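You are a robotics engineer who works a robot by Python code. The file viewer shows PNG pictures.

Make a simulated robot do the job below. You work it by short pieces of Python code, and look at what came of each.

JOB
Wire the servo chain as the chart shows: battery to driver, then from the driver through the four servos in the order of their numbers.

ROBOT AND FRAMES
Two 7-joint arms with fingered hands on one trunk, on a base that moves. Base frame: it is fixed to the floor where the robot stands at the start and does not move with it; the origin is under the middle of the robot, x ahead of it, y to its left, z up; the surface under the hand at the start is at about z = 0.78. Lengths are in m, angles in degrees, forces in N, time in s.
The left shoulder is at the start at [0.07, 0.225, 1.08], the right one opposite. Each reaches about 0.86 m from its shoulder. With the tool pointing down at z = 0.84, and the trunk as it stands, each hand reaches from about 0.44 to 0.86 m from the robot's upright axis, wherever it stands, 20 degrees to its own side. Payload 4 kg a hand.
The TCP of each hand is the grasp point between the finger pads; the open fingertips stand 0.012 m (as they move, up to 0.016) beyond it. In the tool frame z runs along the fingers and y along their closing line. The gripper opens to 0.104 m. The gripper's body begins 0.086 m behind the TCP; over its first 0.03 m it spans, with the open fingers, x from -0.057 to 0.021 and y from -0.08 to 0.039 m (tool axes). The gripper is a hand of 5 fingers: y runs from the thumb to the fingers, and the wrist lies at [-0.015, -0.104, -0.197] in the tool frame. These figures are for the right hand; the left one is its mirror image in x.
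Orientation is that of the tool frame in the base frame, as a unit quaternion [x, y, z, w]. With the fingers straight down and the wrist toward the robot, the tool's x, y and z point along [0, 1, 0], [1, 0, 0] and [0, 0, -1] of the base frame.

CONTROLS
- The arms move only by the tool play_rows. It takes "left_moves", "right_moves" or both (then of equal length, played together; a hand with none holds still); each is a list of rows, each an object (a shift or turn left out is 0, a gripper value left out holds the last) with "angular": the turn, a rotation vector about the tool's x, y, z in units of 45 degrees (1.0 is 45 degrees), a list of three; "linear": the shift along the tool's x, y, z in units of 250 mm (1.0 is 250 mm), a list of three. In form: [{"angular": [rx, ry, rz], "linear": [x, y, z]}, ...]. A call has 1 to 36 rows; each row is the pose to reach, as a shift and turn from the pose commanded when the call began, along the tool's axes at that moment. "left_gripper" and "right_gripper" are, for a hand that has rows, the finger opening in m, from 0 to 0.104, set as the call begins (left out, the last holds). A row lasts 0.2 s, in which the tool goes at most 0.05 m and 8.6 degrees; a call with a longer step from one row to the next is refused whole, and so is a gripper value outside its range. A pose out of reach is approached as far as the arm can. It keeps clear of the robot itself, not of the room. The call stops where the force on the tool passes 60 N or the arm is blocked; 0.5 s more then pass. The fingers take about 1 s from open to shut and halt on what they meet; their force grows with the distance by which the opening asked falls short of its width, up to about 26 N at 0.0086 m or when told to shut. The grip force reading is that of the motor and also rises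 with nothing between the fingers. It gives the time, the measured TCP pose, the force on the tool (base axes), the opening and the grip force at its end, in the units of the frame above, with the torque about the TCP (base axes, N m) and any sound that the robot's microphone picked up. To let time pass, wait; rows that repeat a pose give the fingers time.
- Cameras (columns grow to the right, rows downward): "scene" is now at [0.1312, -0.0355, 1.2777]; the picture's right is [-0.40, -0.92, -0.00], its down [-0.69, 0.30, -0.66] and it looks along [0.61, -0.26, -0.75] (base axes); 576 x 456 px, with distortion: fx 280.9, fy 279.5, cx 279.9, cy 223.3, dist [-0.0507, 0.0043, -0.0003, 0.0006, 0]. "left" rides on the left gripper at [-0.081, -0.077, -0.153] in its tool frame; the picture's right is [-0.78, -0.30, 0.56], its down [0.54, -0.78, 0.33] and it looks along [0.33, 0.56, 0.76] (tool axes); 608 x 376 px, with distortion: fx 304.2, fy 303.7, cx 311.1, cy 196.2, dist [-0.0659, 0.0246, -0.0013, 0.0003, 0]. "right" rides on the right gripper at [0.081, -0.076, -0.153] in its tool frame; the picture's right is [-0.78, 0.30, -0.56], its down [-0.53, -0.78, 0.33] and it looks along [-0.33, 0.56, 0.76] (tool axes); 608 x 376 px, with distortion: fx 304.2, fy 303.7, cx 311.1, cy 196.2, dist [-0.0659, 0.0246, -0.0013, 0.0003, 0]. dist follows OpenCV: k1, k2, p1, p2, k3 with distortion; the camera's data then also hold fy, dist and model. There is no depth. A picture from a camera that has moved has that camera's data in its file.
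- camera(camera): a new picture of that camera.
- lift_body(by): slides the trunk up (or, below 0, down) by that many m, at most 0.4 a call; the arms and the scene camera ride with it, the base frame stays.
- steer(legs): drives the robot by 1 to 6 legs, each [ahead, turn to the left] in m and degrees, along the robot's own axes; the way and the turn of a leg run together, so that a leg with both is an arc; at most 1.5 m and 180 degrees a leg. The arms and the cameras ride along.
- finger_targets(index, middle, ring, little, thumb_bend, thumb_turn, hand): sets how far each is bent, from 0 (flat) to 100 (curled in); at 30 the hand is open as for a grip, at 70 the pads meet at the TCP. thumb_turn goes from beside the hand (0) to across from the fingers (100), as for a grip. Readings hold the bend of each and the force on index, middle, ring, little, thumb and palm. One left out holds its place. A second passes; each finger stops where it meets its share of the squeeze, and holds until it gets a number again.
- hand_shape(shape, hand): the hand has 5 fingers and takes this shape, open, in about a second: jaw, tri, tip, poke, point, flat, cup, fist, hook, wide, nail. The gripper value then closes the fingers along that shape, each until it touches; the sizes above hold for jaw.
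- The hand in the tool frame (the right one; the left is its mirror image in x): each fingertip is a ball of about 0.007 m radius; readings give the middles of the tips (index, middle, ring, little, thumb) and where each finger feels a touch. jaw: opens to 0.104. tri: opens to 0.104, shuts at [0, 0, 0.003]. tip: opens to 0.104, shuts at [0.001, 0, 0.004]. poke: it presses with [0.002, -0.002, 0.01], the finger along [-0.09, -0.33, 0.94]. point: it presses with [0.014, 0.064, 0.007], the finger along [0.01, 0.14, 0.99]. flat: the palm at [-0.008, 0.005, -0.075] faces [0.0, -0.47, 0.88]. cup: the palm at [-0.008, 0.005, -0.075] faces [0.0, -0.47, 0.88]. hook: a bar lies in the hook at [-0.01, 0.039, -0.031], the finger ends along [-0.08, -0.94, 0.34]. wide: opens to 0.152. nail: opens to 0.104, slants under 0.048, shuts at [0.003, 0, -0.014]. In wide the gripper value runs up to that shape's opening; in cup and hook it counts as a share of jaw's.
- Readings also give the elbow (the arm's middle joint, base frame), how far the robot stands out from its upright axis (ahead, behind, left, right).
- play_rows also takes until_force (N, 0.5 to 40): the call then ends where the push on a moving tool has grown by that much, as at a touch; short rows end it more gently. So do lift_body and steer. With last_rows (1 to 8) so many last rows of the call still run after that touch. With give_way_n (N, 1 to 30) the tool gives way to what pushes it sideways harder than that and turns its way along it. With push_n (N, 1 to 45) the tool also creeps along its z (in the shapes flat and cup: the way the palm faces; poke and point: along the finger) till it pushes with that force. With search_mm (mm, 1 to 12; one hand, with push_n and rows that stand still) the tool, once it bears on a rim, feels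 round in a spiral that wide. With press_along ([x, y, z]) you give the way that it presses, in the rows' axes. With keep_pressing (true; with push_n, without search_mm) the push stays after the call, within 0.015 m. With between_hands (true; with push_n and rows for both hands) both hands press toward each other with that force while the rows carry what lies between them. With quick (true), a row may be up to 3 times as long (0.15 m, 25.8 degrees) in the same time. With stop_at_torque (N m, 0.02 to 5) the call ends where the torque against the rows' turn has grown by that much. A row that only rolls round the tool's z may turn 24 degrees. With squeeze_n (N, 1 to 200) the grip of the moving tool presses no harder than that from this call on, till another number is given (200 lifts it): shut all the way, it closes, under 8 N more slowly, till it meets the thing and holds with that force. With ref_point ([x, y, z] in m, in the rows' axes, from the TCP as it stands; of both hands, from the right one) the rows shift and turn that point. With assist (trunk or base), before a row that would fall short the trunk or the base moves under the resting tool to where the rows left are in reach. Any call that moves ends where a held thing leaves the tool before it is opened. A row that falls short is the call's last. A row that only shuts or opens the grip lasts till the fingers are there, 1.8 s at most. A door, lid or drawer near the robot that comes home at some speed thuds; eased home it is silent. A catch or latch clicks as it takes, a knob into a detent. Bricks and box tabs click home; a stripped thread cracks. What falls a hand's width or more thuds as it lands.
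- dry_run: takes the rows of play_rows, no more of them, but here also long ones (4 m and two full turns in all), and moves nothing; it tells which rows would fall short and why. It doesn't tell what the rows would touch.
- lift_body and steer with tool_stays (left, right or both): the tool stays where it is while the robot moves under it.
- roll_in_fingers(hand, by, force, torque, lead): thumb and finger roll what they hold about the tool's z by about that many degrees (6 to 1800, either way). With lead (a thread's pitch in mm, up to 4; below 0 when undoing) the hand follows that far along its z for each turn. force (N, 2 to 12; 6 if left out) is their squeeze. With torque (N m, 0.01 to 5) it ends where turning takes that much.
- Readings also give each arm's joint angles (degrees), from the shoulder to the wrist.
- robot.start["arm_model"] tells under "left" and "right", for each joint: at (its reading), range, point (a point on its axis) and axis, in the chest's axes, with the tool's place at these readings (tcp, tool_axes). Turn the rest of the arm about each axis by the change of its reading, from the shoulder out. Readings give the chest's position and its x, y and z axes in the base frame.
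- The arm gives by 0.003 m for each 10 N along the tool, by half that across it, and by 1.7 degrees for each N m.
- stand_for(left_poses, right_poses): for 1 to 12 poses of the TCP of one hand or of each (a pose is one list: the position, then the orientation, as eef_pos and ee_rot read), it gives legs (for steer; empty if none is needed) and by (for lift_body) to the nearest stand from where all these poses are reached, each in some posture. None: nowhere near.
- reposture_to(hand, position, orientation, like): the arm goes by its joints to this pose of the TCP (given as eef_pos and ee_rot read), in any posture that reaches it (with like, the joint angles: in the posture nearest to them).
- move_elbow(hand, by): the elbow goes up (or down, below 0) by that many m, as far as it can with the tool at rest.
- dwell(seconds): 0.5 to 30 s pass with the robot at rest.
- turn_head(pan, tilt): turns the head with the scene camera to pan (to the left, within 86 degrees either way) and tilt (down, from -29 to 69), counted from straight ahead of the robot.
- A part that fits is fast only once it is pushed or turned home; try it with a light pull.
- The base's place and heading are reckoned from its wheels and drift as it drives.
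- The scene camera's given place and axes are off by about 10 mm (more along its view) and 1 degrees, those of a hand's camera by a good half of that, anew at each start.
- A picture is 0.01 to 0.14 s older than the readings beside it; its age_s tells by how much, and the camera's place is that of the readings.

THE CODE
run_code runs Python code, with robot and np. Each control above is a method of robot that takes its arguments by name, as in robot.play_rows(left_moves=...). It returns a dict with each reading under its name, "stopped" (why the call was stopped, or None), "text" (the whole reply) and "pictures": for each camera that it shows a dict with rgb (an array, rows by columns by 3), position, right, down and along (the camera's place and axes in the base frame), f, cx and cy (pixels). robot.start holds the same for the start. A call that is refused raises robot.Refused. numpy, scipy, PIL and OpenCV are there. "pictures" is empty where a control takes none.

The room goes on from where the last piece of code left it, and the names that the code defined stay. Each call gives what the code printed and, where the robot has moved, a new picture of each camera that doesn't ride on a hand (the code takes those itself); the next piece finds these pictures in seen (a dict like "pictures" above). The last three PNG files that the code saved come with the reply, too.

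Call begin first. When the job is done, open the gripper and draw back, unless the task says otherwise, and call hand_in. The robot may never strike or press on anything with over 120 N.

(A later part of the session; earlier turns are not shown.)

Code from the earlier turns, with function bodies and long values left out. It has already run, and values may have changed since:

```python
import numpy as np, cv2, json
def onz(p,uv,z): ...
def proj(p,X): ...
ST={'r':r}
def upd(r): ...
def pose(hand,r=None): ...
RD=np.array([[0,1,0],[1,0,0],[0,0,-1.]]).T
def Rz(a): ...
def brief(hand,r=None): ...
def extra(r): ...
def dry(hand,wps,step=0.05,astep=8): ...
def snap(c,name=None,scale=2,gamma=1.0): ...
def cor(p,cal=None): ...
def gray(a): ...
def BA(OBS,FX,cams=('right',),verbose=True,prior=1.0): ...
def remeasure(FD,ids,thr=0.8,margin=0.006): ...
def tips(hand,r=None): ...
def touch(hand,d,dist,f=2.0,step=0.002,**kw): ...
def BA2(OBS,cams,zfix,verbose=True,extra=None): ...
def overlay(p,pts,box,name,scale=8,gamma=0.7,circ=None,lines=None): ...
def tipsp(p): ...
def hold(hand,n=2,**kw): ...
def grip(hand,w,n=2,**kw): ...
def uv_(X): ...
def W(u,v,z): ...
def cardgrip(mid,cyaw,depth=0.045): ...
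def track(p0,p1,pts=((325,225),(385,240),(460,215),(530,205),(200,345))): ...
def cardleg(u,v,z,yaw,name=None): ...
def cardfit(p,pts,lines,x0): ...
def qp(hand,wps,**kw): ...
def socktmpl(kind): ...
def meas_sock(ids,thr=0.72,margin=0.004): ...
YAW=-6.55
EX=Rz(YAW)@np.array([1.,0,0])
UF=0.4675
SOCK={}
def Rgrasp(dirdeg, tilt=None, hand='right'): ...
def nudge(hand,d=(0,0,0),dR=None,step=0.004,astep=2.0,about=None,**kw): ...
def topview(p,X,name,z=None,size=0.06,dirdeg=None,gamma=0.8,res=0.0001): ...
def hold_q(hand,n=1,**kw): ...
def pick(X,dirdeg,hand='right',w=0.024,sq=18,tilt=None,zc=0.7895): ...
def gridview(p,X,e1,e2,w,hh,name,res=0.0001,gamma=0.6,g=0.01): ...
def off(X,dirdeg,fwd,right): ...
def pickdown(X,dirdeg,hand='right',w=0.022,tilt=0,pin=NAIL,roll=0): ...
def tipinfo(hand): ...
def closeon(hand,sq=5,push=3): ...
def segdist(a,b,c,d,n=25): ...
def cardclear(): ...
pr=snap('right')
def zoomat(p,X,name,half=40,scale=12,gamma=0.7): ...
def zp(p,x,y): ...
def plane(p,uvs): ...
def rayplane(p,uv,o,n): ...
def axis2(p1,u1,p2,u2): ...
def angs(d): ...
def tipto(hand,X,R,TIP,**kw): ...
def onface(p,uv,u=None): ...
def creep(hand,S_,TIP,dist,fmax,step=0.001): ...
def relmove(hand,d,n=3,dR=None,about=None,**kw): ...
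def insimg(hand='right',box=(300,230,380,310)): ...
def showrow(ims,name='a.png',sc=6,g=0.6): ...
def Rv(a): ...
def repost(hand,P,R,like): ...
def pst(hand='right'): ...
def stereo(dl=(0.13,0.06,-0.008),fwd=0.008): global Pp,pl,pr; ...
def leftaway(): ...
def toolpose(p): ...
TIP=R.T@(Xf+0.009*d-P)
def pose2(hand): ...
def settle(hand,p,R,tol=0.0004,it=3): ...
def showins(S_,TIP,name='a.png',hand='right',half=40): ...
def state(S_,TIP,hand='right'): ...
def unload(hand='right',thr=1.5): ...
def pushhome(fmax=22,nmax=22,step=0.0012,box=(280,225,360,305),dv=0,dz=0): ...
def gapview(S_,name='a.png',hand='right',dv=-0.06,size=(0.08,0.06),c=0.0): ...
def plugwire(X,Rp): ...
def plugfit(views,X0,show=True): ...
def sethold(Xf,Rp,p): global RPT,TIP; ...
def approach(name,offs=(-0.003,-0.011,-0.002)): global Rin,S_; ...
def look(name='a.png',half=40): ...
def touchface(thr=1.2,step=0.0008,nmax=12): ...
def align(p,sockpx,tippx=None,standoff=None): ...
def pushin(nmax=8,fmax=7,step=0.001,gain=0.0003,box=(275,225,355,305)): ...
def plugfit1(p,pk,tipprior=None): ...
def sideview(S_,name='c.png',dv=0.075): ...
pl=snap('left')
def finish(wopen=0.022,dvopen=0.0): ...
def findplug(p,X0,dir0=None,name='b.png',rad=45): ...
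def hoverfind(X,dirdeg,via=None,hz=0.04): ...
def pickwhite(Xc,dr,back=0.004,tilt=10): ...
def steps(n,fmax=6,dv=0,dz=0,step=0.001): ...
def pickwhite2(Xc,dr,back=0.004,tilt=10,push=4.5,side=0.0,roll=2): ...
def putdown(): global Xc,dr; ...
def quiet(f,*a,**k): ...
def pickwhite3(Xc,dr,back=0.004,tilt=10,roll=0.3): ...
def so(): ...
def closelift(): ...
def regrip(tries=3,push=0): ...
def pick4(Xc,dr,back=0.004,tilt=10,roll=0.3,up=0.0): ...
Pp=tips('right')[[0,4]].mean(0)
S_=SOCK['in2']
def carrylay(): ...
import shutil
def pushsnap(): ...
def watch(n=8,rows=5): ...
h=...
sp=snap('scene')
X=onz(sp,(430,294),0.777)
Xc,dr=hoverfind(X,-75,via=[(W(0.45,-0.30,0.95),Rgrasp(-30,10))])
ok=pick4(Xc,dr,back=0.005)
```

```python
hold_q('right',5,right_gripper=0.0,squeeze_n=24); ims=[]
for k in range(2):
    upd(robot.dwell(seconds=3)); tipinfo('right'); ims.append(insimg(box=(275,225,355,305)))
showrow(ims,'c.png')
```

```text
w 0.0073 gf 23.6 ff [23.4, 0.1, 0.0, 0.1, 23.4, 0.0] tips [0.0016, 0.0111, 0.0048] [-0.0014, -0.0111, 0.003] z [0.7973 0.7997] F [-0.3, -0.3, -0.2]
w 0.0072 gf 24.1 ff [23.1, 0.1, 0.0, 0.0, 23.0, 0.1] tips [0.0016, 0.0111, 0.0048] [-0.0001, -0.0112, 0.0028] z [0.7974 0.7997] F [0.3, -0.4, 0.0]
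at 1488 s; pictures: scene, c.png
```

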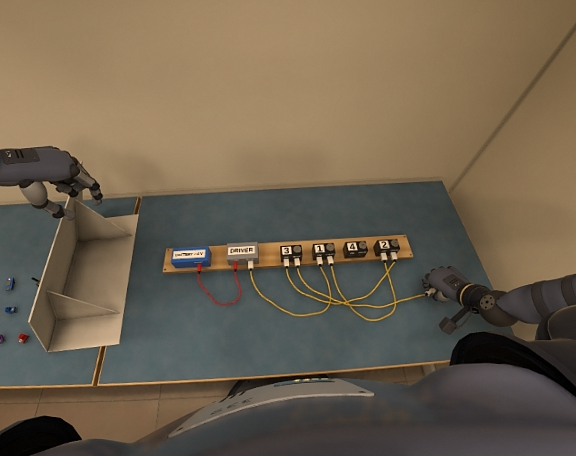

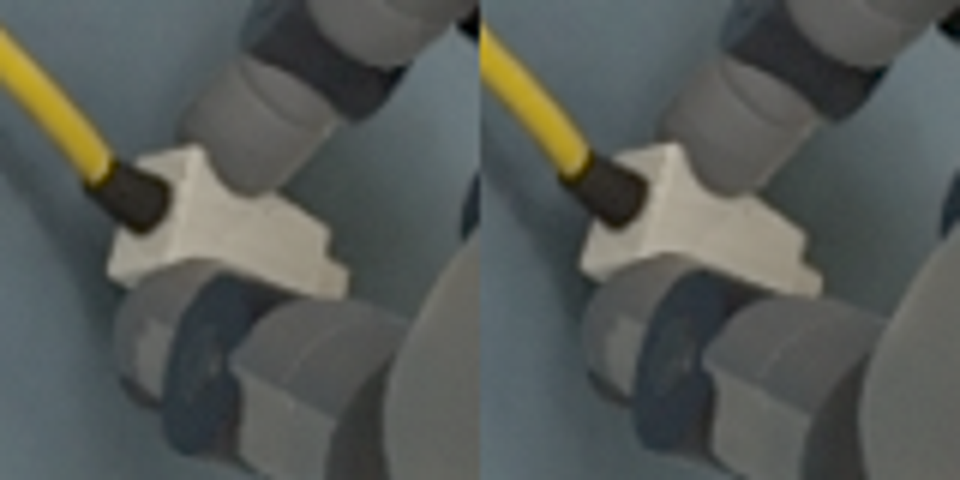

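```python
wps=[(W(0.345,-0.39,0.85),None),(W(0.355,-0.31,0.885),Rgrasp(-40,9)),(W(0.37,-0.22,0.895),Rgrasp(YAW,8))]
r=dry('right',wps)
if 'every row' in r['text']:
    qp('right',wps,step=0.01,astep=4); brief('right'); so(); upd(robot.dwell(seconds=3))
    stereo(dl=(0.125,0.065,-0.015),fwd=0.005)
```

```text
every row is in reach
right fingertips at the last pose, as now bent (base frame): [[0.342, -0.249, 0.891], [0.341, -0.262, 0.955], [0.356, -0.266, 0.963], [0.367, -0.269, 0.971], [0.341, -0.271, 0.893]]
right t 1495.9 pos [0.3415, -0.2583, 0.8959] rot [0.057, 0.996, -0.003, 0.071] F [-0.6, -0.3, 0.5] T [0.01, 0.01, 0.03] w 0.0072 gf 24.9 ff [22.7, 0.0, 0.0, 0.0, 22.9, 0.0] q [47.4, 74.3, -95.6, 112.3, 95.5, -22.4, -68.5] elb [0.1493, -0.5382, 1.2864] chest 1.3616 stopped None
stands out [0.518, 0.27, 0.615, 0.606] elbow [ 0.2097 -0.5177  1.2864]
card clear 0.28 0.248
at 1505 s; pictures: scene, a.png, b.png, c.png
```

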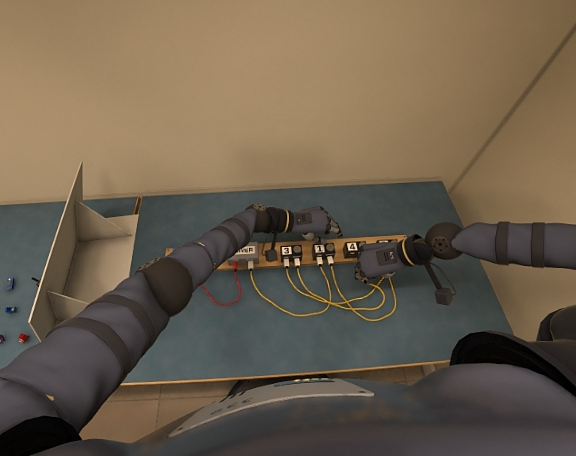

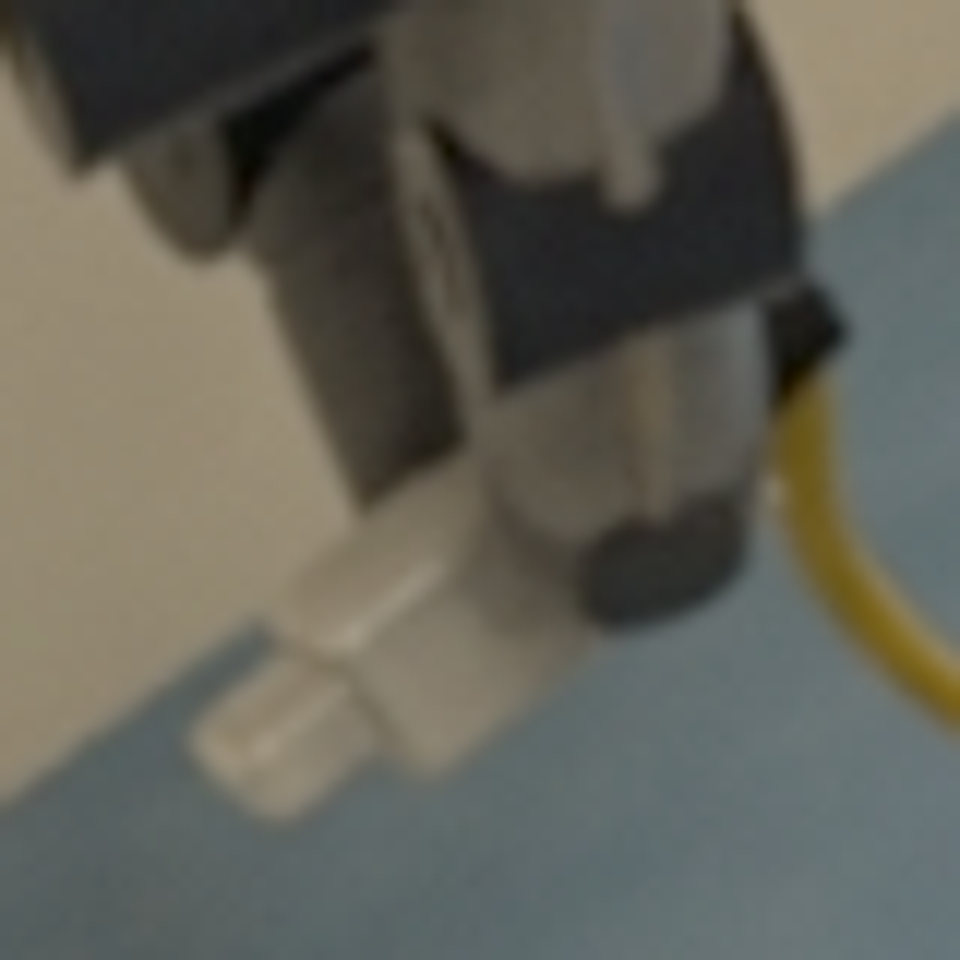

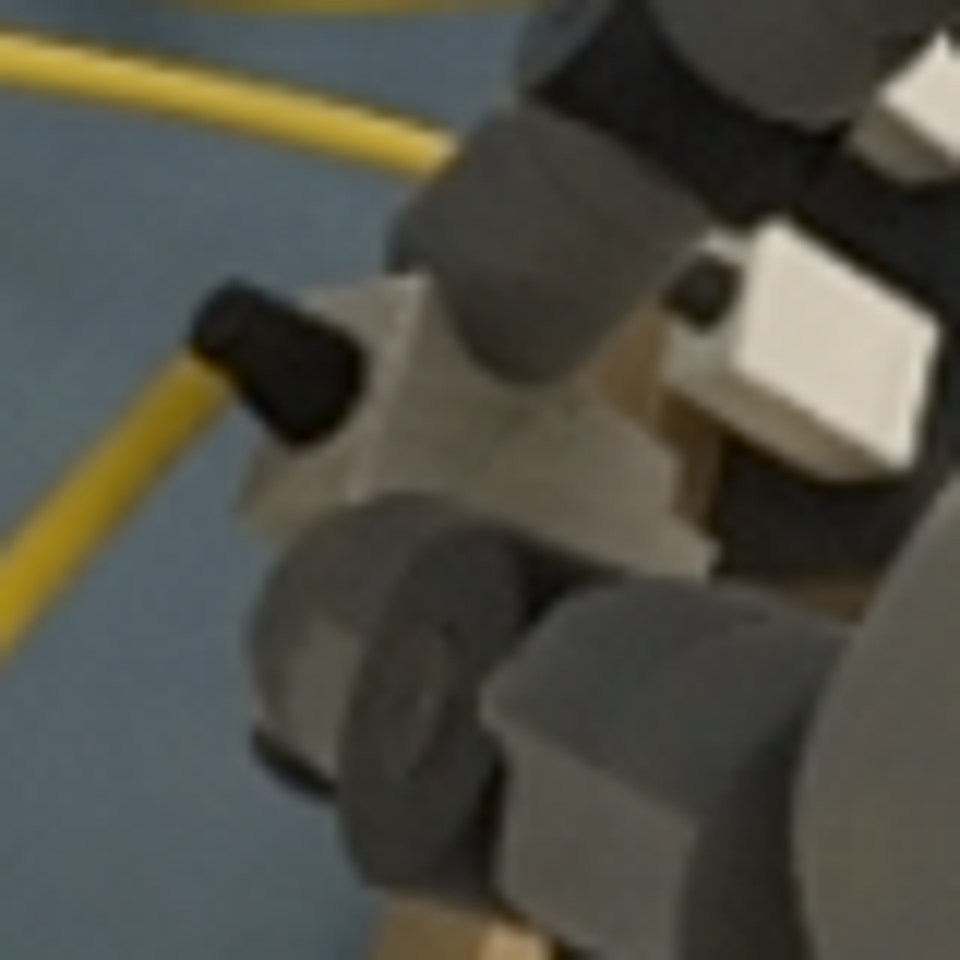

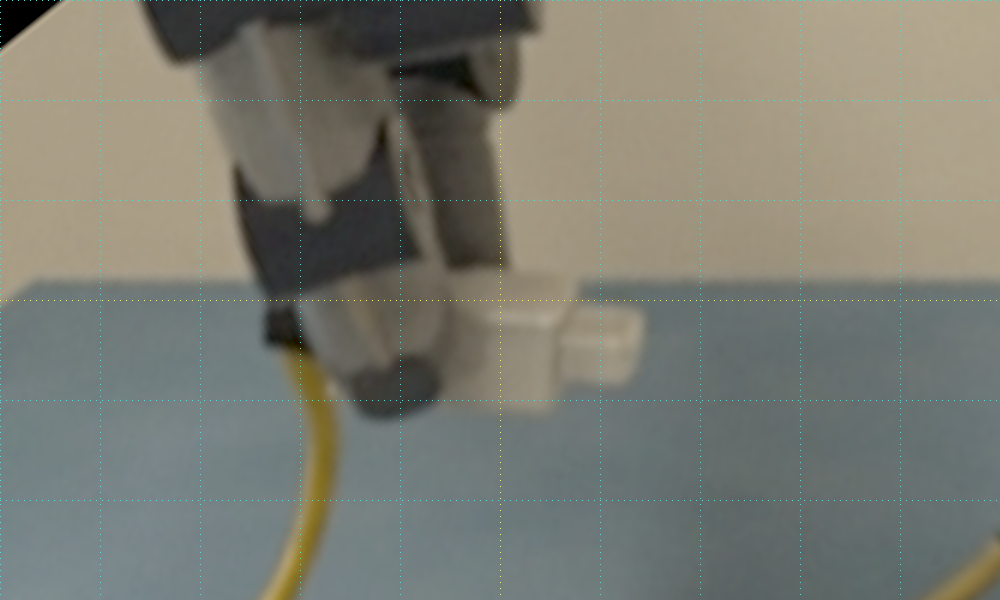

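```python
Xf,Rp=plugfit([(pr,dict(rtl=(422,275), rtr=(352,500), rbr=(235,515), rbl=(303,295), ftl=(682,458), Ttl=(722,548), relief=(212,312))),(pl,dict(ftr=(265,612), ftl=(345,650), fbl=(428,785), Ttr=(188,738), Ttl=(248,762), Tbl=(282,830), rbl=(785,500), relief=(830,308)))],Pp+0.015*EX)
sethold(Xf,Rp,pr); shutil.copy('a.png','b.png'); leftaway()
p=approach('in4')
```

```text
front [ 0.3847 -0.2169  0.8877] yaw,pitch(up),roll [ 0.3 -3.1 -2.8] off [-0.   0.   0.1] rms px 0.64
TIP [-0.0213  0.0012  0.0113]
right t 1516.4 pos [0.4121, -0.2801, 0.8247] rot [0.064, 0.993, 0.017, 0.101] F [-0.9, -0.7, -0.4] T [-0.01, 0.02, -0.03] w 0.0073 gf 23.6 ff [22.4, 0.1, 0.0, 0.1, 22.3, 0.1] q [39.1, 62.3, -86.4, 88.3, 123.2, -24.8, -101.8] elb [0.1803, -0.5068, 1.227] chest 1.3593 stopped None
tip-socket (mm) [ -1.5 -10.9  -1.1]
at 1516 s; pictures: scene, b.png, a.png
```

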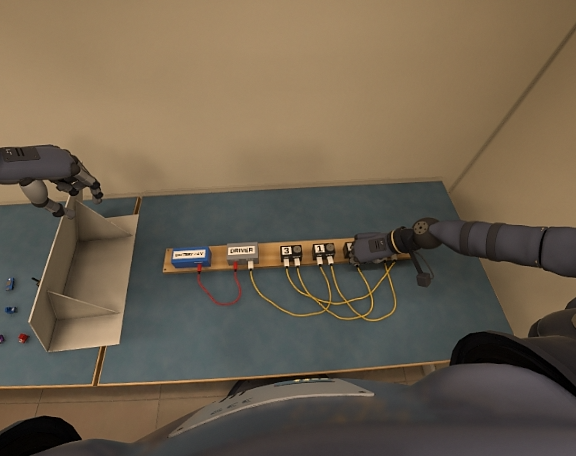

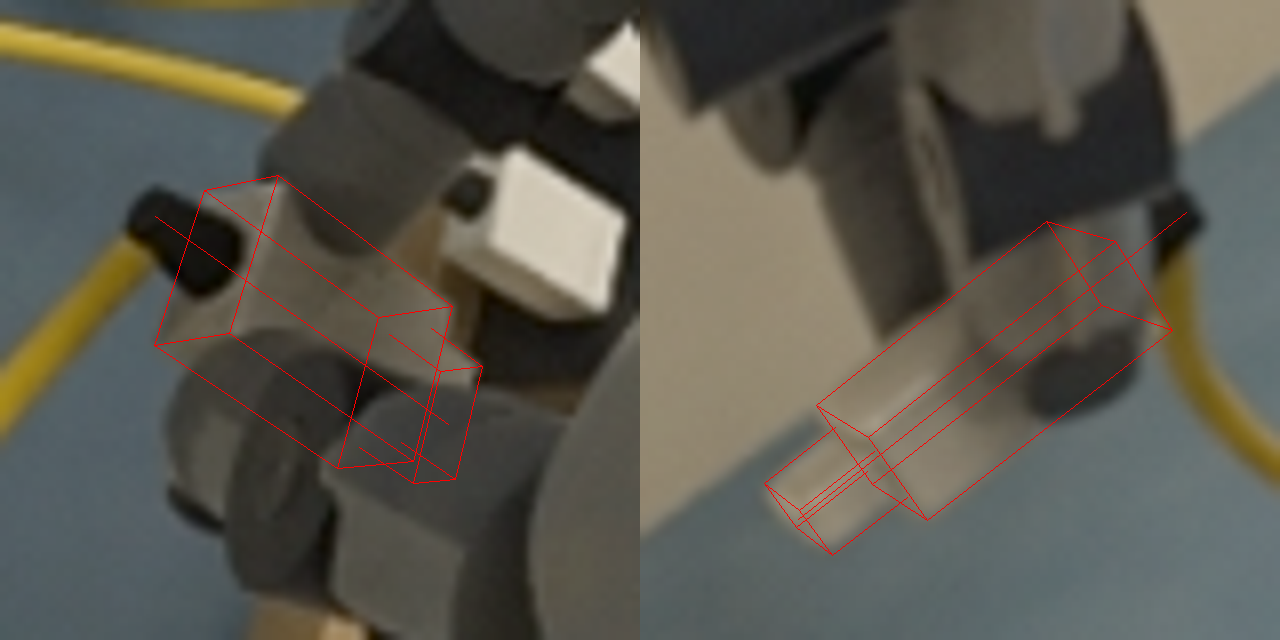

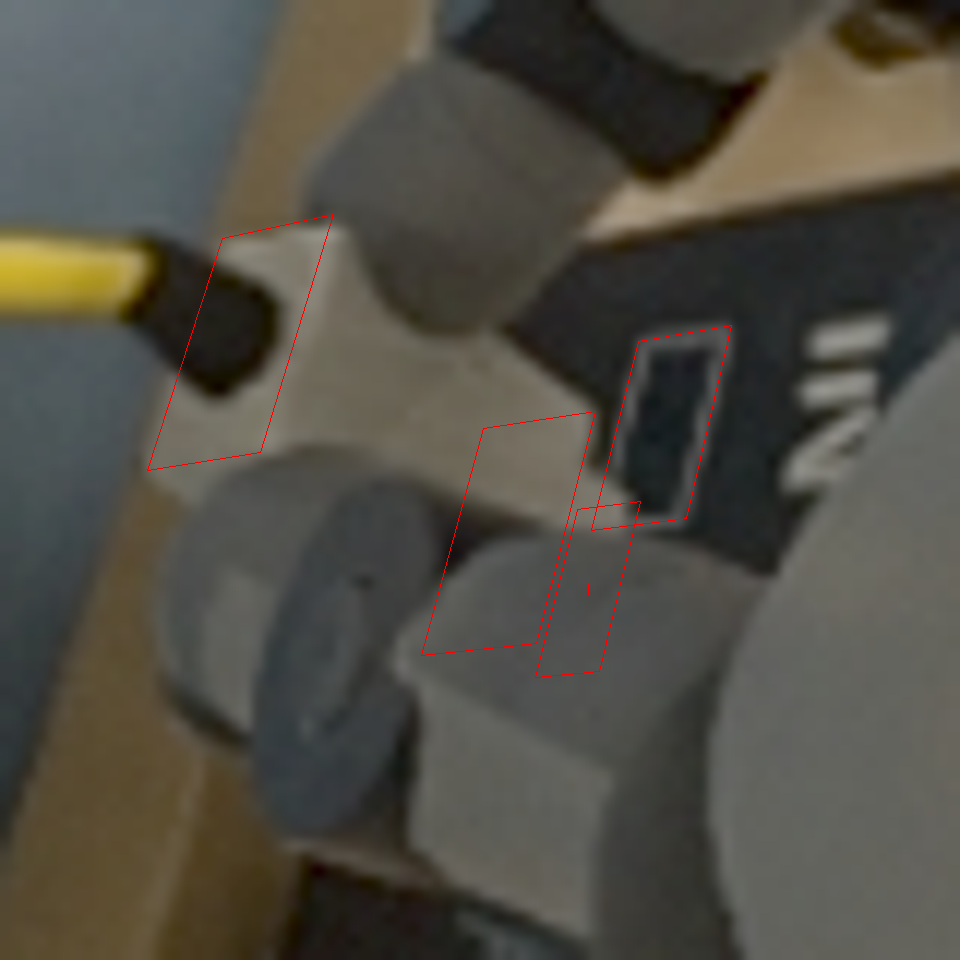

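```python
dl=align(p,(664,432),tippx=(587,586),standoff=0.002)
P,R=pose('right'); T=P+R@TIP
relmove('right',W(-0.0005,dl[1]/2,dl[2]),dR=Rz(-1.0),about=T); relmove('right',W(0,dl[1]/2,0)); hold_q('right',3); state(S_,TIP); p=look()
```

```text
offset mm [ 2.  10.6  1.1]
tip-sock [-3.2  0.1 -0.3] F [ 0.3 -0.2  0. ] ff [22.5, 0.0, 0.0, 0.0, 22.5, 0.0] w 0.0073
tip-socket (mm) [-3.2  0.1 -0.3]
at 1519 s; pictures: scene, a.png
```

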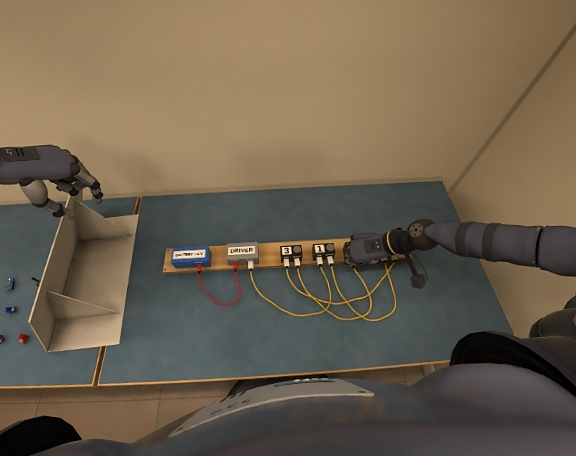

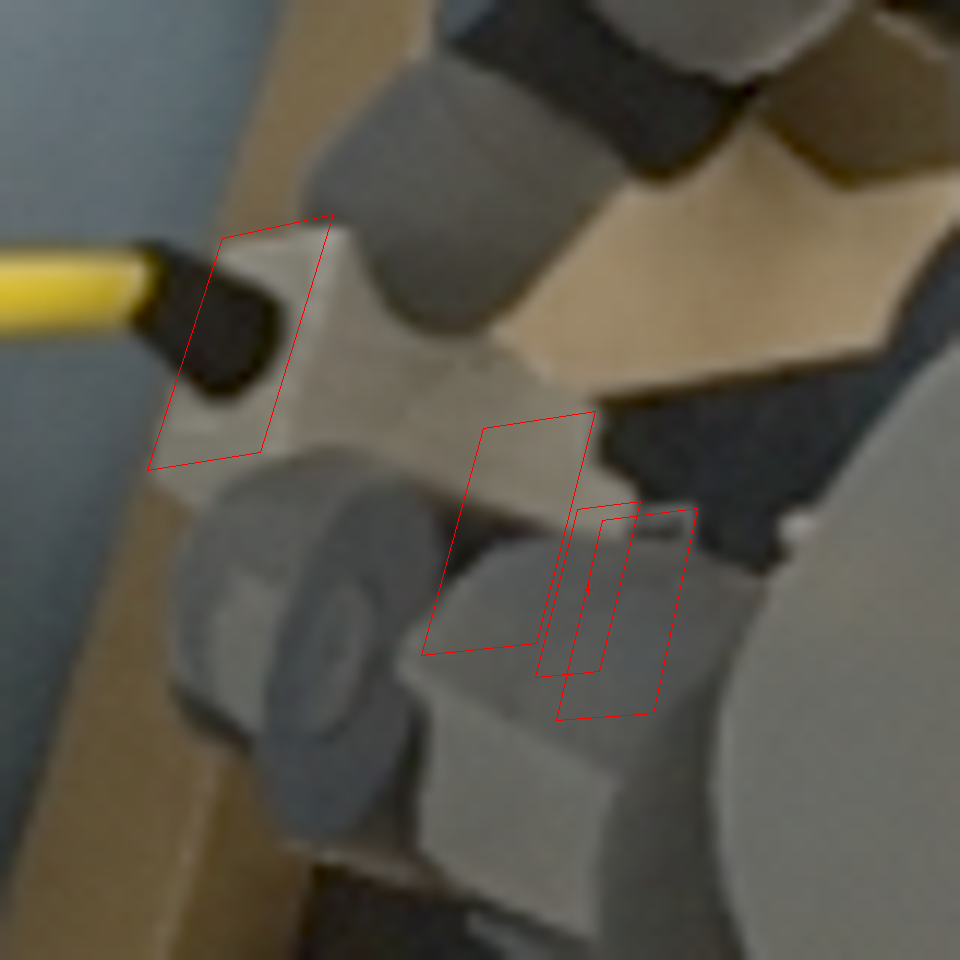

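```python
relmove('right',W(0,-0.0005,0.0003)); steps(8,fmax=3); p=look()
```

```text
tip-sock [-2.7 -1.   0.5] F [ 0.3  0.2 -0.4] ff [22.6, 0.1, 0.0, 0.1, 22.6, 0.1] w 0.0073
tip-sock [-2.1 -1.1 -0.1] F [ 0.   0.2 -0.4] ff [22.5, 0.0, 0.0, 0.0, 22.6, 0.1] w 0.0073
tip-sock [-0.5 -1.2  0.1] F [-0.7 -0.   0. ] ff [22.6, 0.1, 0.0, 0.1, 22.6, 0.0] w 0.0073
tip-sock [ 0.3 -1.5 -0.8] F [-1.3  0.3 -0.1] ff [22.8, 0.0, 0.0, 0.0, 22.6, 0.0] w 0.0073
tip-sock [-0.2 -2.  -0.5] F [-2.2 -0.1 -0. ] ff [22.9, 0.0, 0.0, 0.0, 22.7, 0.0] w 0.0073
tip-sock [ 0.3 -2.1 -0.4] F [-2.5  0.2  0.1] ff [22.9, 0.1, 0.0, 0.0, 22.7, 0.1] w 0.0073
tip-sock [ 2.1 -1.2 -0.6] F [-3.8  0.6  0.4] ff [23.3, 0.0, 0.0, 0.1, 22.8, 0.0] w 0.0074
tip-socket (mm) [ 2.1 -1.2 -0.6]
at 1526 s; pictures: scene, a.png
```

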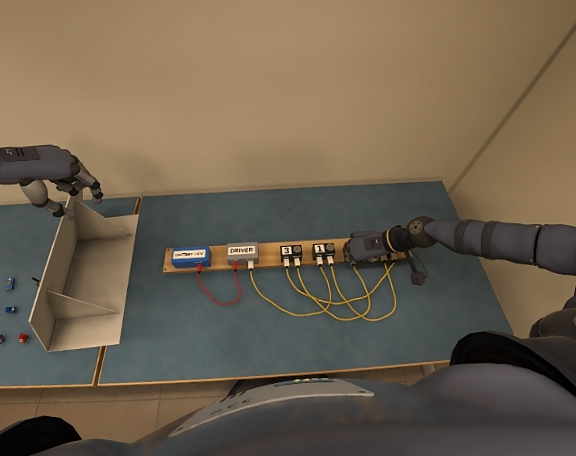

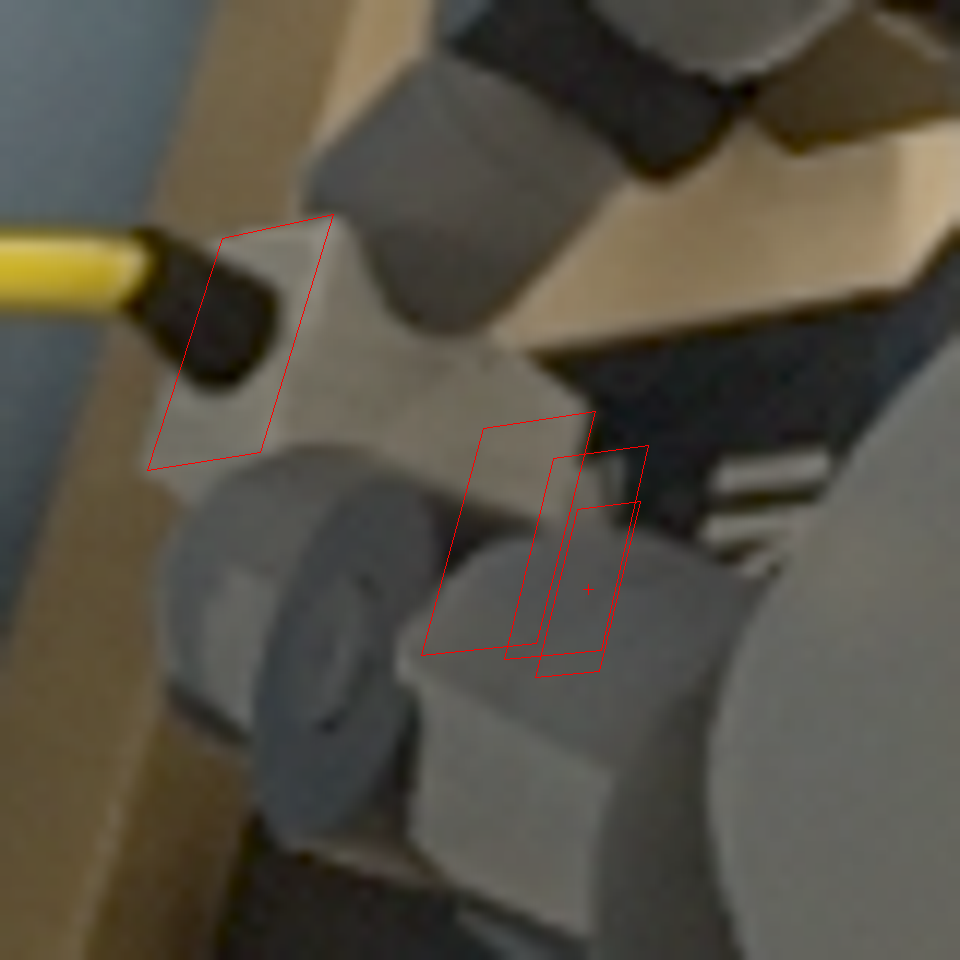

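```python
h=steps(6,fmax=7,dz=-0.0001,dv=0.0001)
if not h and abs(uv_(ST['r']['right_mean force'])[1:]).max()<2.5 and ST['r']['right_finger forces'][0]>15: h=steps(7,fmax=13,dz=-0.0001)
print(h); p=look()
```

```text
tip-sock [ 2.5 -0.6 -0.7] F [-4.7  0.5  0.3] ff [23.3, 0.0, 0.0, 0.0, 22.9, 0.1] w 0.0074
tip-sock [ 2.5 -0.5 -0.7] F [-5.1  0.6  0.7] ff [23.4, 0.1, 0.0, 0.1, 23.1, 0.1] w 0.0071
tip-sock [ 1.8 -1.  -0.3] F [-6.6  0.7  1. ] ff [23.4, 0.1, 0.0, 0.0, 22.9, 0.1] w 0.0072
tip-sock [ 3.5 -0.2  0.4] F [-8.2  1.   1.5] ff [23.8, 0.0, 0.0, 0.1, 22.7, 0.1] w 0.0072
tip-sock [ 3.7 -0.   0.6] F [-8.3  1.   1.1] ff [23.8, 0.0, 0.0, 0.0, 22.5, 0.0] w 0.0072
tip-sock [ 5.6  1.3 -1.3] F [-8.5  0.9  1.8] ff [24.4, 0.1, 0.0, 0.0, 23.8, 0.0] w 0.0073
tip-sock [ 5.6  1.3 -1.3] F [-8.9  1.2  2.1] ff [24.3, 0.1, 0.1, 0.1, 23.8, 0.1] w 0.0073
tip-sock [ 5.9  1.3 -1. ] F [-9.9  0.5  2. ] ff [24.3, 0.0, 0.0, 0.0, 24.3, 0.0] w 0.0073
['heard: snap']
tip-sock [ 7.4 -0.6 -1.1] F [-8.  -0.2  1.9] ff [24.7, 0.1, 0.0, 0.0, 24.5, 0.1] w 0.0073
True
tip-socket (mm) [ 7.4 -0.6 -1.1]
at 1534 s; pictures: scene, a.png
```

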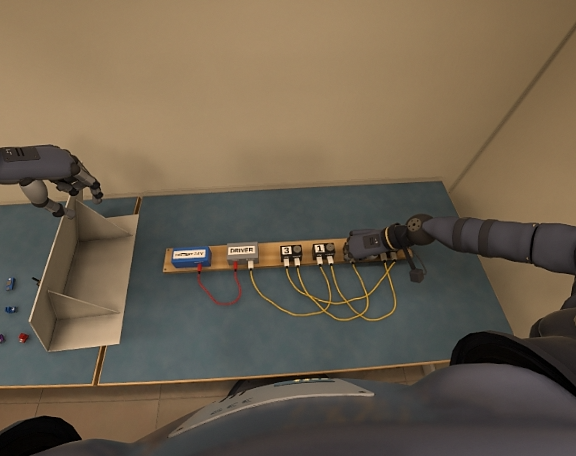

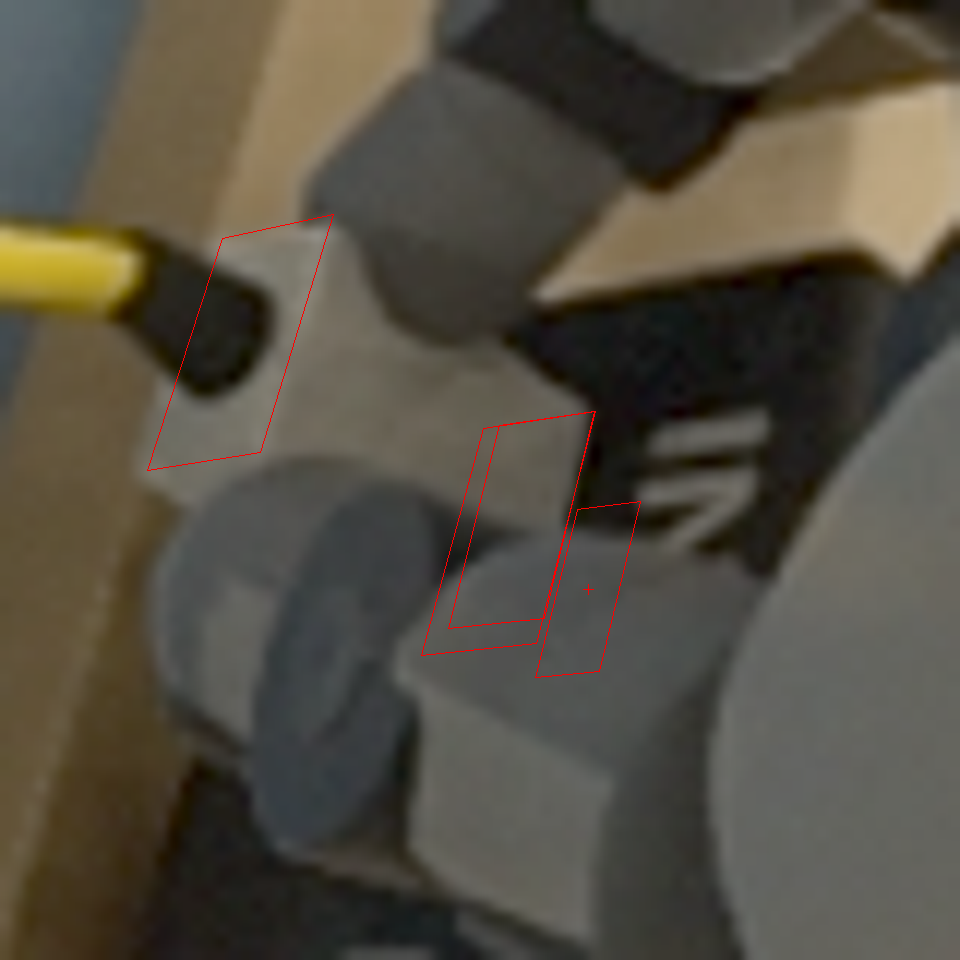

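```python
finish(wopen=0.020,dvopen=0.0)
p,_=gapview(S_,name='a.png',c=-0.012,size=(0.10,0.07))
p,_=gapview(SOCK['out1'],name='b.png',c=0.015,size=(0.10,0.07))
```

```text
pressed [-11.7   0.3   2.7]
unloaded 7 [-0.8  1.5 -1.3] [24.5, 0.0, 0.1, 0.1, 22.8, 0.0]
pull [ 2.8 -0.7 -1. ] [22.7, 0.0, 0.0, 0.1, 23.6, 0.0]
w 0.0207 gf 0.0 ff [0.0, 0.0, 0.0, 0.0, 0.1, 0.1] tips [0.0005, 0.0169, 0.0045] [-0.0004, -0.018, 0.0031] z [0.8226 0.8225] F [-0.5, 0.5, 0.1]
at 1553 s; pictures: scene, a.png, b.png
```

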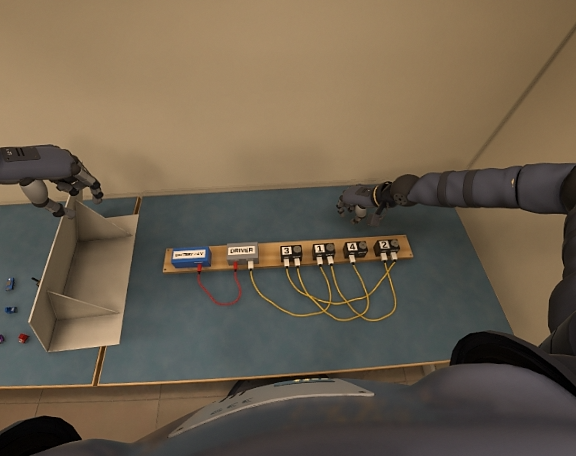

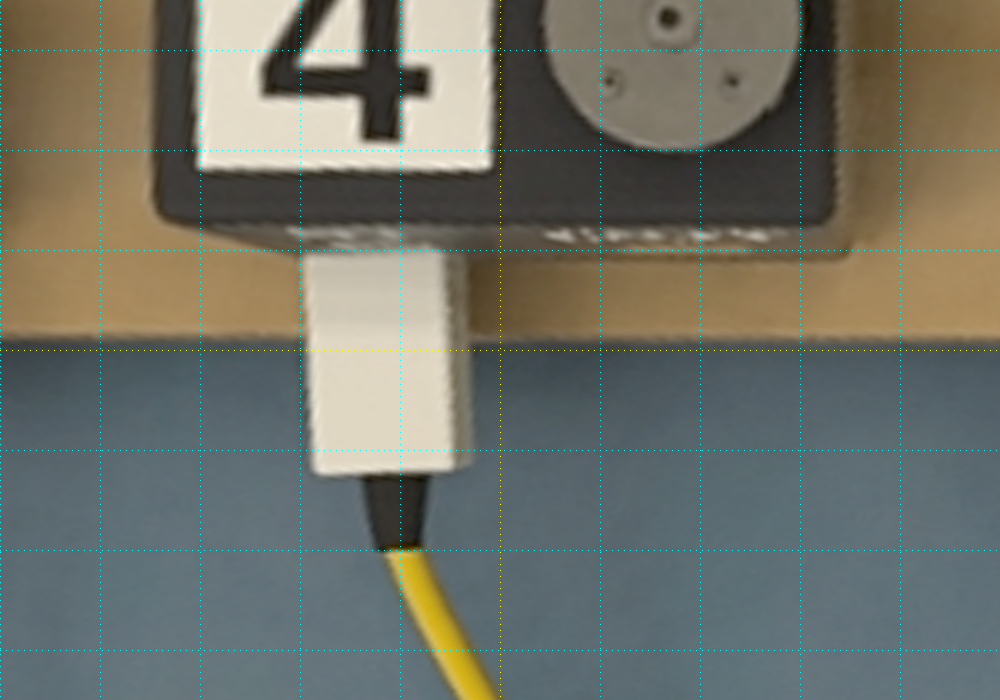

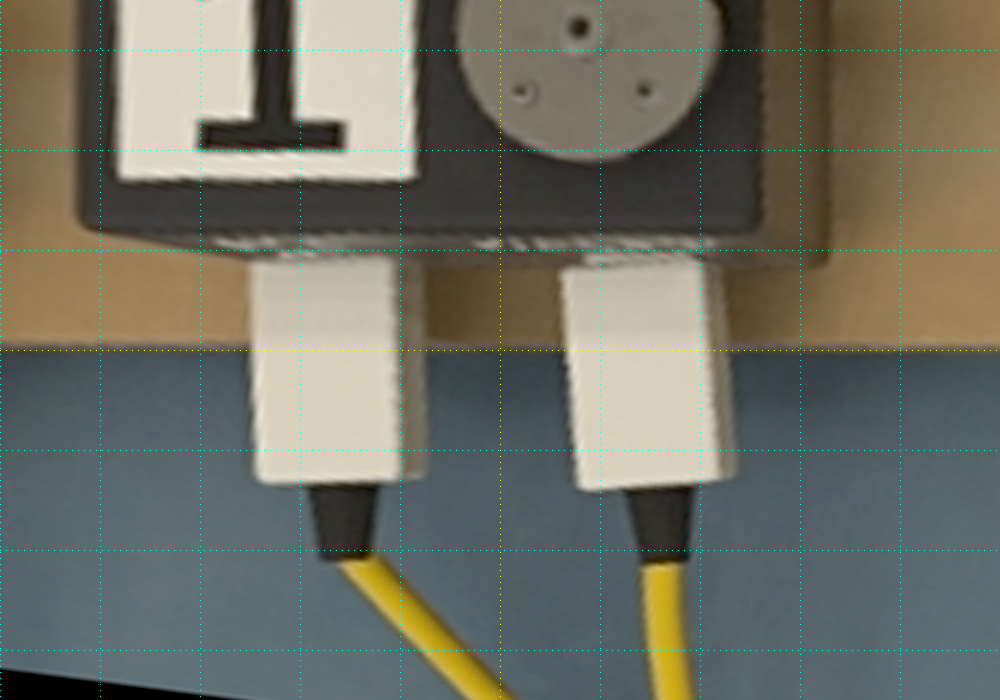

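```python
S_=SOCK['out1']; Rin=Rgrasp(YAW+1,9)
Xp=W(UF-0.0155,-0.1555,0.8225)   # middle between the finger tips
Ptcp=Xp-Rin@np.array([0.0005,-0.0008,0.0035])
qp('right',[(Ptcp+[0,0,0.06],Rin)],grip=0.017,step=0.02)
qp('right',[(Ptcp+[0,0,0.016],Rin)],step=0.008); settle('right',Ptcp+[0,0,0.016],Rin); hold_q('right',2); tipinfo('right')
p=snap('right'); uv=proj(cor(p),S_-0.012*EX)[0]; x0=int(uv[0]-45);y0=int(uv[1]-55)
T=tips('right'); drop=[[t,t-[0,0,0.016]] for t in T[[0,4]]]
overlay(p,[t-[0,0,0.016] for t in T[[0,4]]],(x0,y0,x0+96,y0+96),'a.png',10,0.6,lines=drop+plugwire(W(UF,-0.1543,0.8193),Rz(YAW+4))[:2]); p['z']=(x0,y0,10)
print([uv_(t).round(4) for t in T[[0,4]]])
```

```text
w 0.0183 gf 0.1 ff [0.0, 0.0, 0.0, 0.0, 0.1, 0.0] tips [-0.0001, 0.0151, 0.0044] [-0.0001, -0.0165, 0.0032] z [0.8363 0.8377] F [0.1, 0.4, 0.7]
[array([ 0.4524, -0.1386,  0.8363]), array([ 0.4527, -0.1702,  0.8377])]
at 1559 s; pictures: scene, a.png
```

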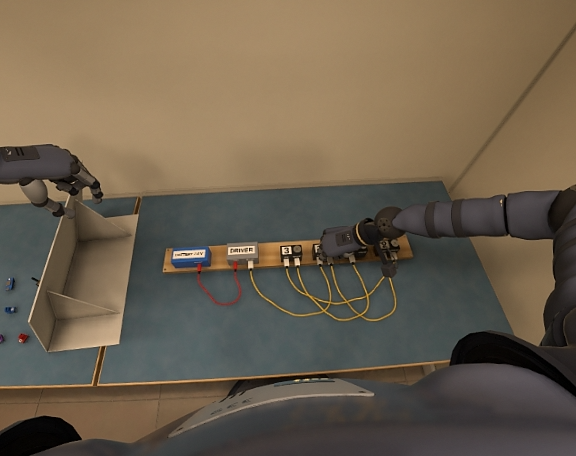

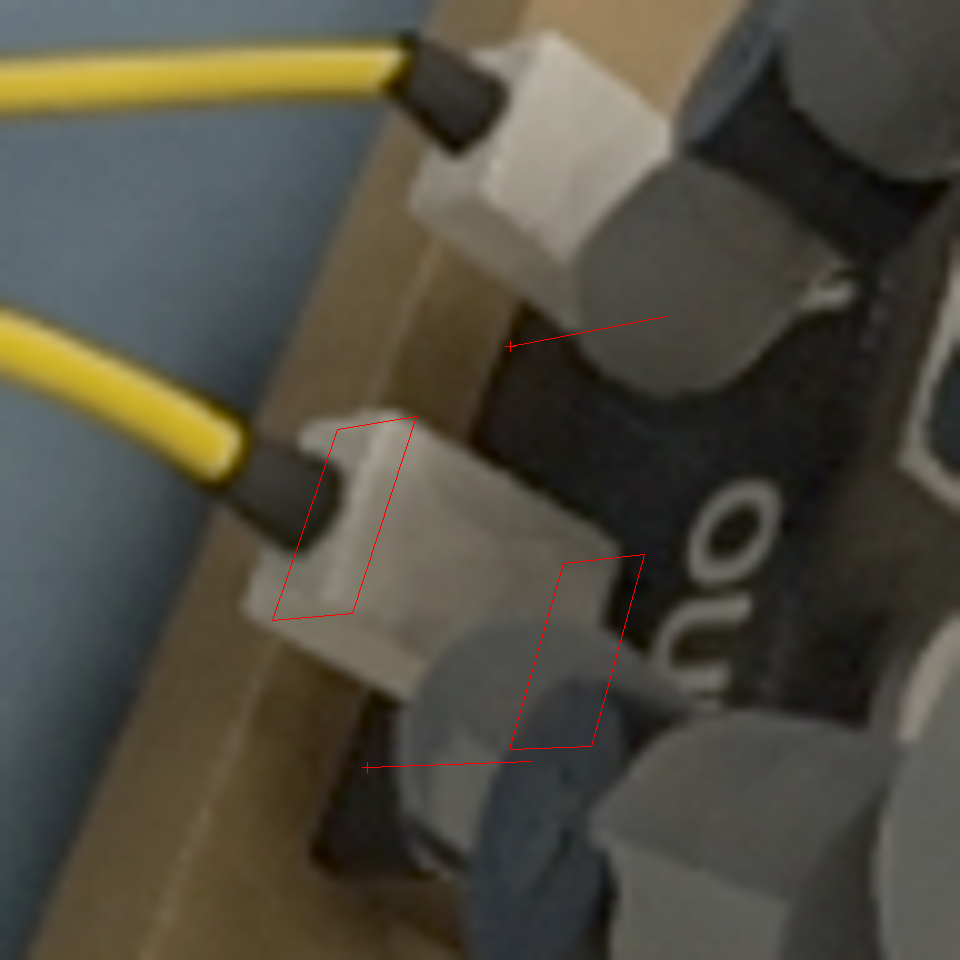

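```python
quiet(nudge,'right',W(-0.0015,-0.0006,0),step=0.002)
r=quiet(nudge,'right',[0,0,-0.0155],step=0.002,until_force=1.2); print(r['stopped']); hold_q('right',2); tipinfo('right')
ims=[insimg(box=(265,205,365,305))]
if not r['stopped']:
    hold_q('right',8,right_gripper=0.0,squeeze_n=6); tipinfo('right'); print(ST['r']['right_mean force'])
    ims.append(insimg(box=(265,205,365,305)))
showrow(ims,'c.png')
```

```text
None
w 0.0169 gf 0.1 ff [1.4, 0.0, 0.0, 0.1, 0.1, 0.0] tips [0.0, 0.0147, 0.0041] [-0.0001, -0.0165, 0.0032] z [0.8221 0.8232] F [-0.1, -1.2, 0.1]
w 0.0089 gf 5.7 ff [6.0, 0.1, 0.0, 0.0, 6.1, 0.0] tips [0.0007, 0.0097, 0.004] [0.0004, -0.0141, 0.0033] z [0.8217 0.8226] F [-0.3, 0.2, -0.5]
[-0.27, -0.3, 0.42]
at 1564 s; pictures: scene, c.png
```

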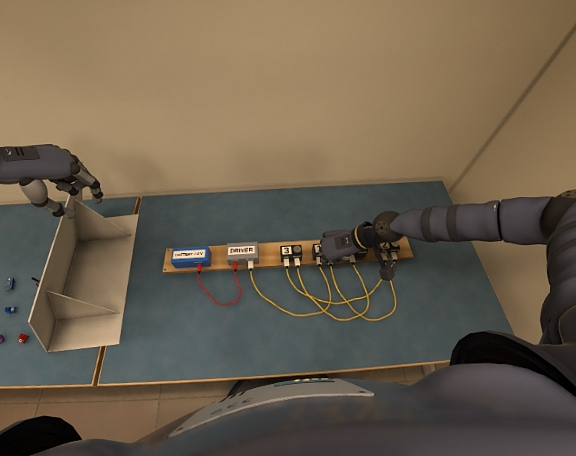

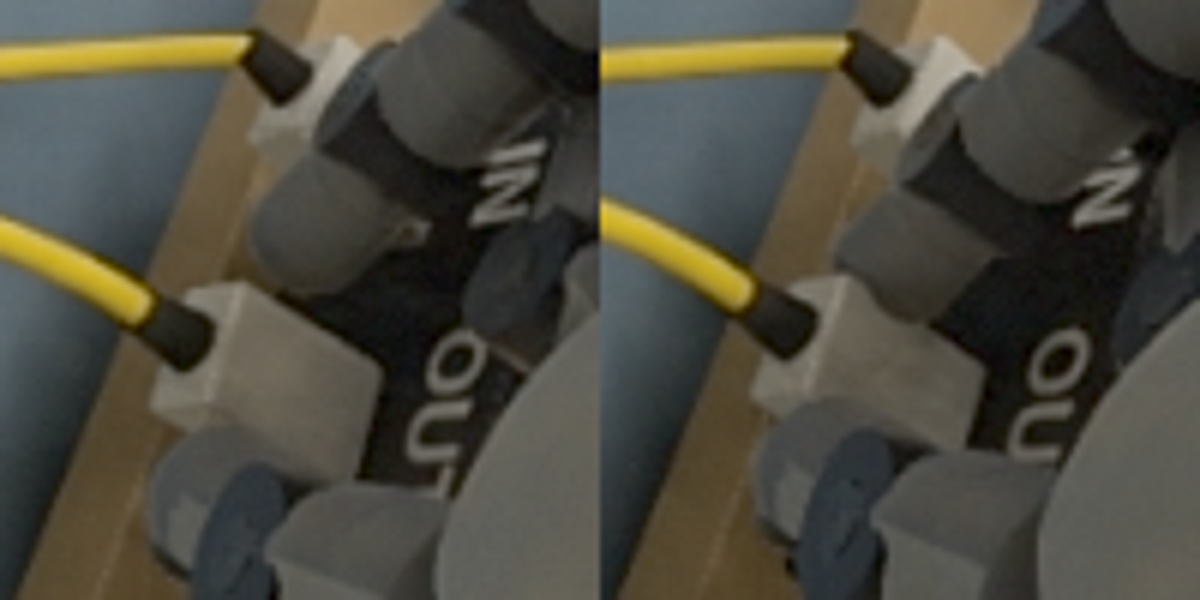

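```python
for sq in (10,16,20): hold_q('right',3,right_gripper=0.0,squeeze_n=sq)
tipinfo('right')
r=relmove('right',W(0.001,0.0003,0),dR=Rz(-3.0),about=W(UF+0.003,-0.1543,0.8193),n=4); print(uv_(r['right_mean force']))
for k in range(9):
    r=relmove('right',W(0.001,0,0),n=3); F=uv_(r['right_mean force']); print(F.round(1),r['right_finger forces'][0],end=' | ')
    if F[0]<-10 or r['right_finger forces'][0]<5: break
ims=[insimg(box=(265,205,365,305))]
unload()
relmove('right',W(0,-0.002,0),n=4,right_gripper=0.016); tipinfo('right')
quiet(nudge,'right',W(-0.002,0,0.015),step=0.004); quiet(nudge,'right',W(0,0,0.04),step=0.015)
p,_=gapview(SOCK['out1'],name='b.png',c=0.015,size=(0.10,0.07))
```

```text
w 0.0067 gf 19.6 ff [19.1, 0.1, 0.0, 0.0, 18.4, 0.0] tips [0.0022, 0.0101, 0.0042] [0.0007, -0.0126, 0.0032] z [0.8209 0.8223] F [-1.4, 0.7, -0.2]
[-2.9847  0.221  -0.13  ]
[-4.1  0.5  0.2] 18.7 | [-4.4  1.6  0.3] 19.4 | [-5.7  1.6 -0.2] 19.4 | [-6.   1.5  0.2] 19.9 | [-7.3  1.2  0.1] 20.2 | [-9.3  1.1  0.4] 20.2 | [-9.5  1.5  0.3] 19.8 | [-10.9   0.9   0.6] 20.0 | unloaded 7 [-1.  -1.   0.2] [18.1, 0.0, 0.1, 0.0, 19.7, 0.0]
w 0.0141 gf 0.2 ff [0.7, 0.1, 0.0, 0.1, 0.0, 0.0] tips [0.0, 0.0159, 0.0035] [0.0003, -0.0179, 0.0034] z [0.8223 0.8224] F [-0.3, -0.2, -0.1]
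at 1584 s; pictures: scene, b.png
```

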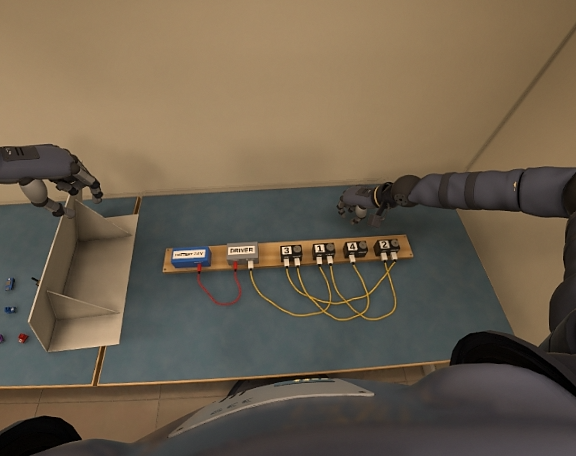

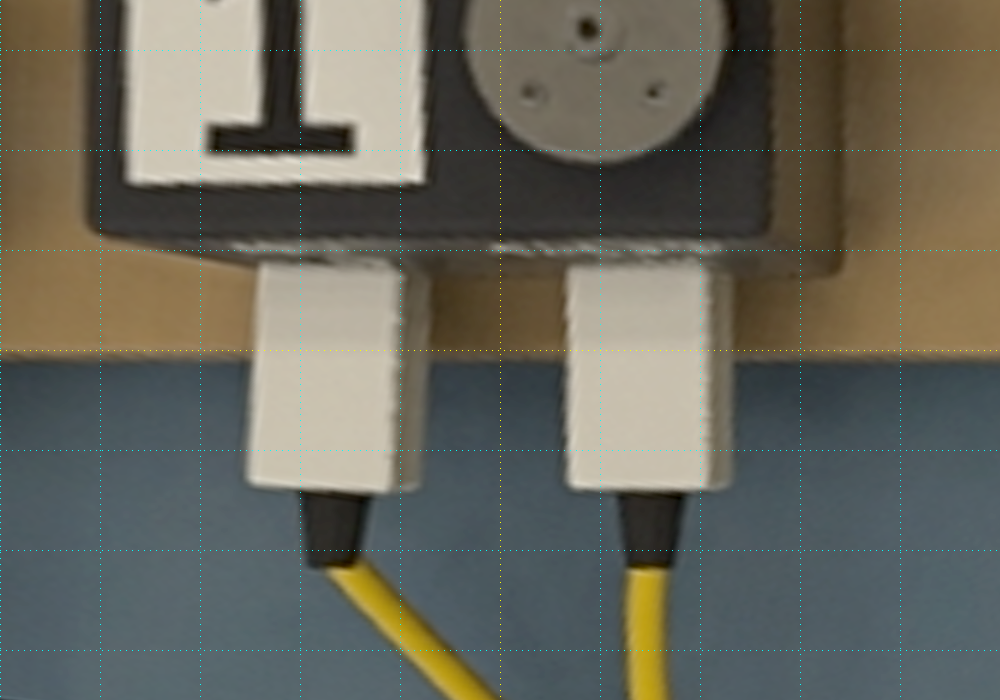

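```python
p,_=gapview(SOCK['dpw'],name='a.png',c=0.03,size=(0.19,0.07),dv=0.0)
R=Rz(YAW+45)@RD; cam=W(0.33,-0.13,1.17); qp('right',[(cam-R@np.array([0.081,-0.076,-0.153]),R)],step=0.03); hold_q('right',2); p=snap('right','b.png')
```

```text
at 1592 s; pictures: scene, a.png, b.png
```

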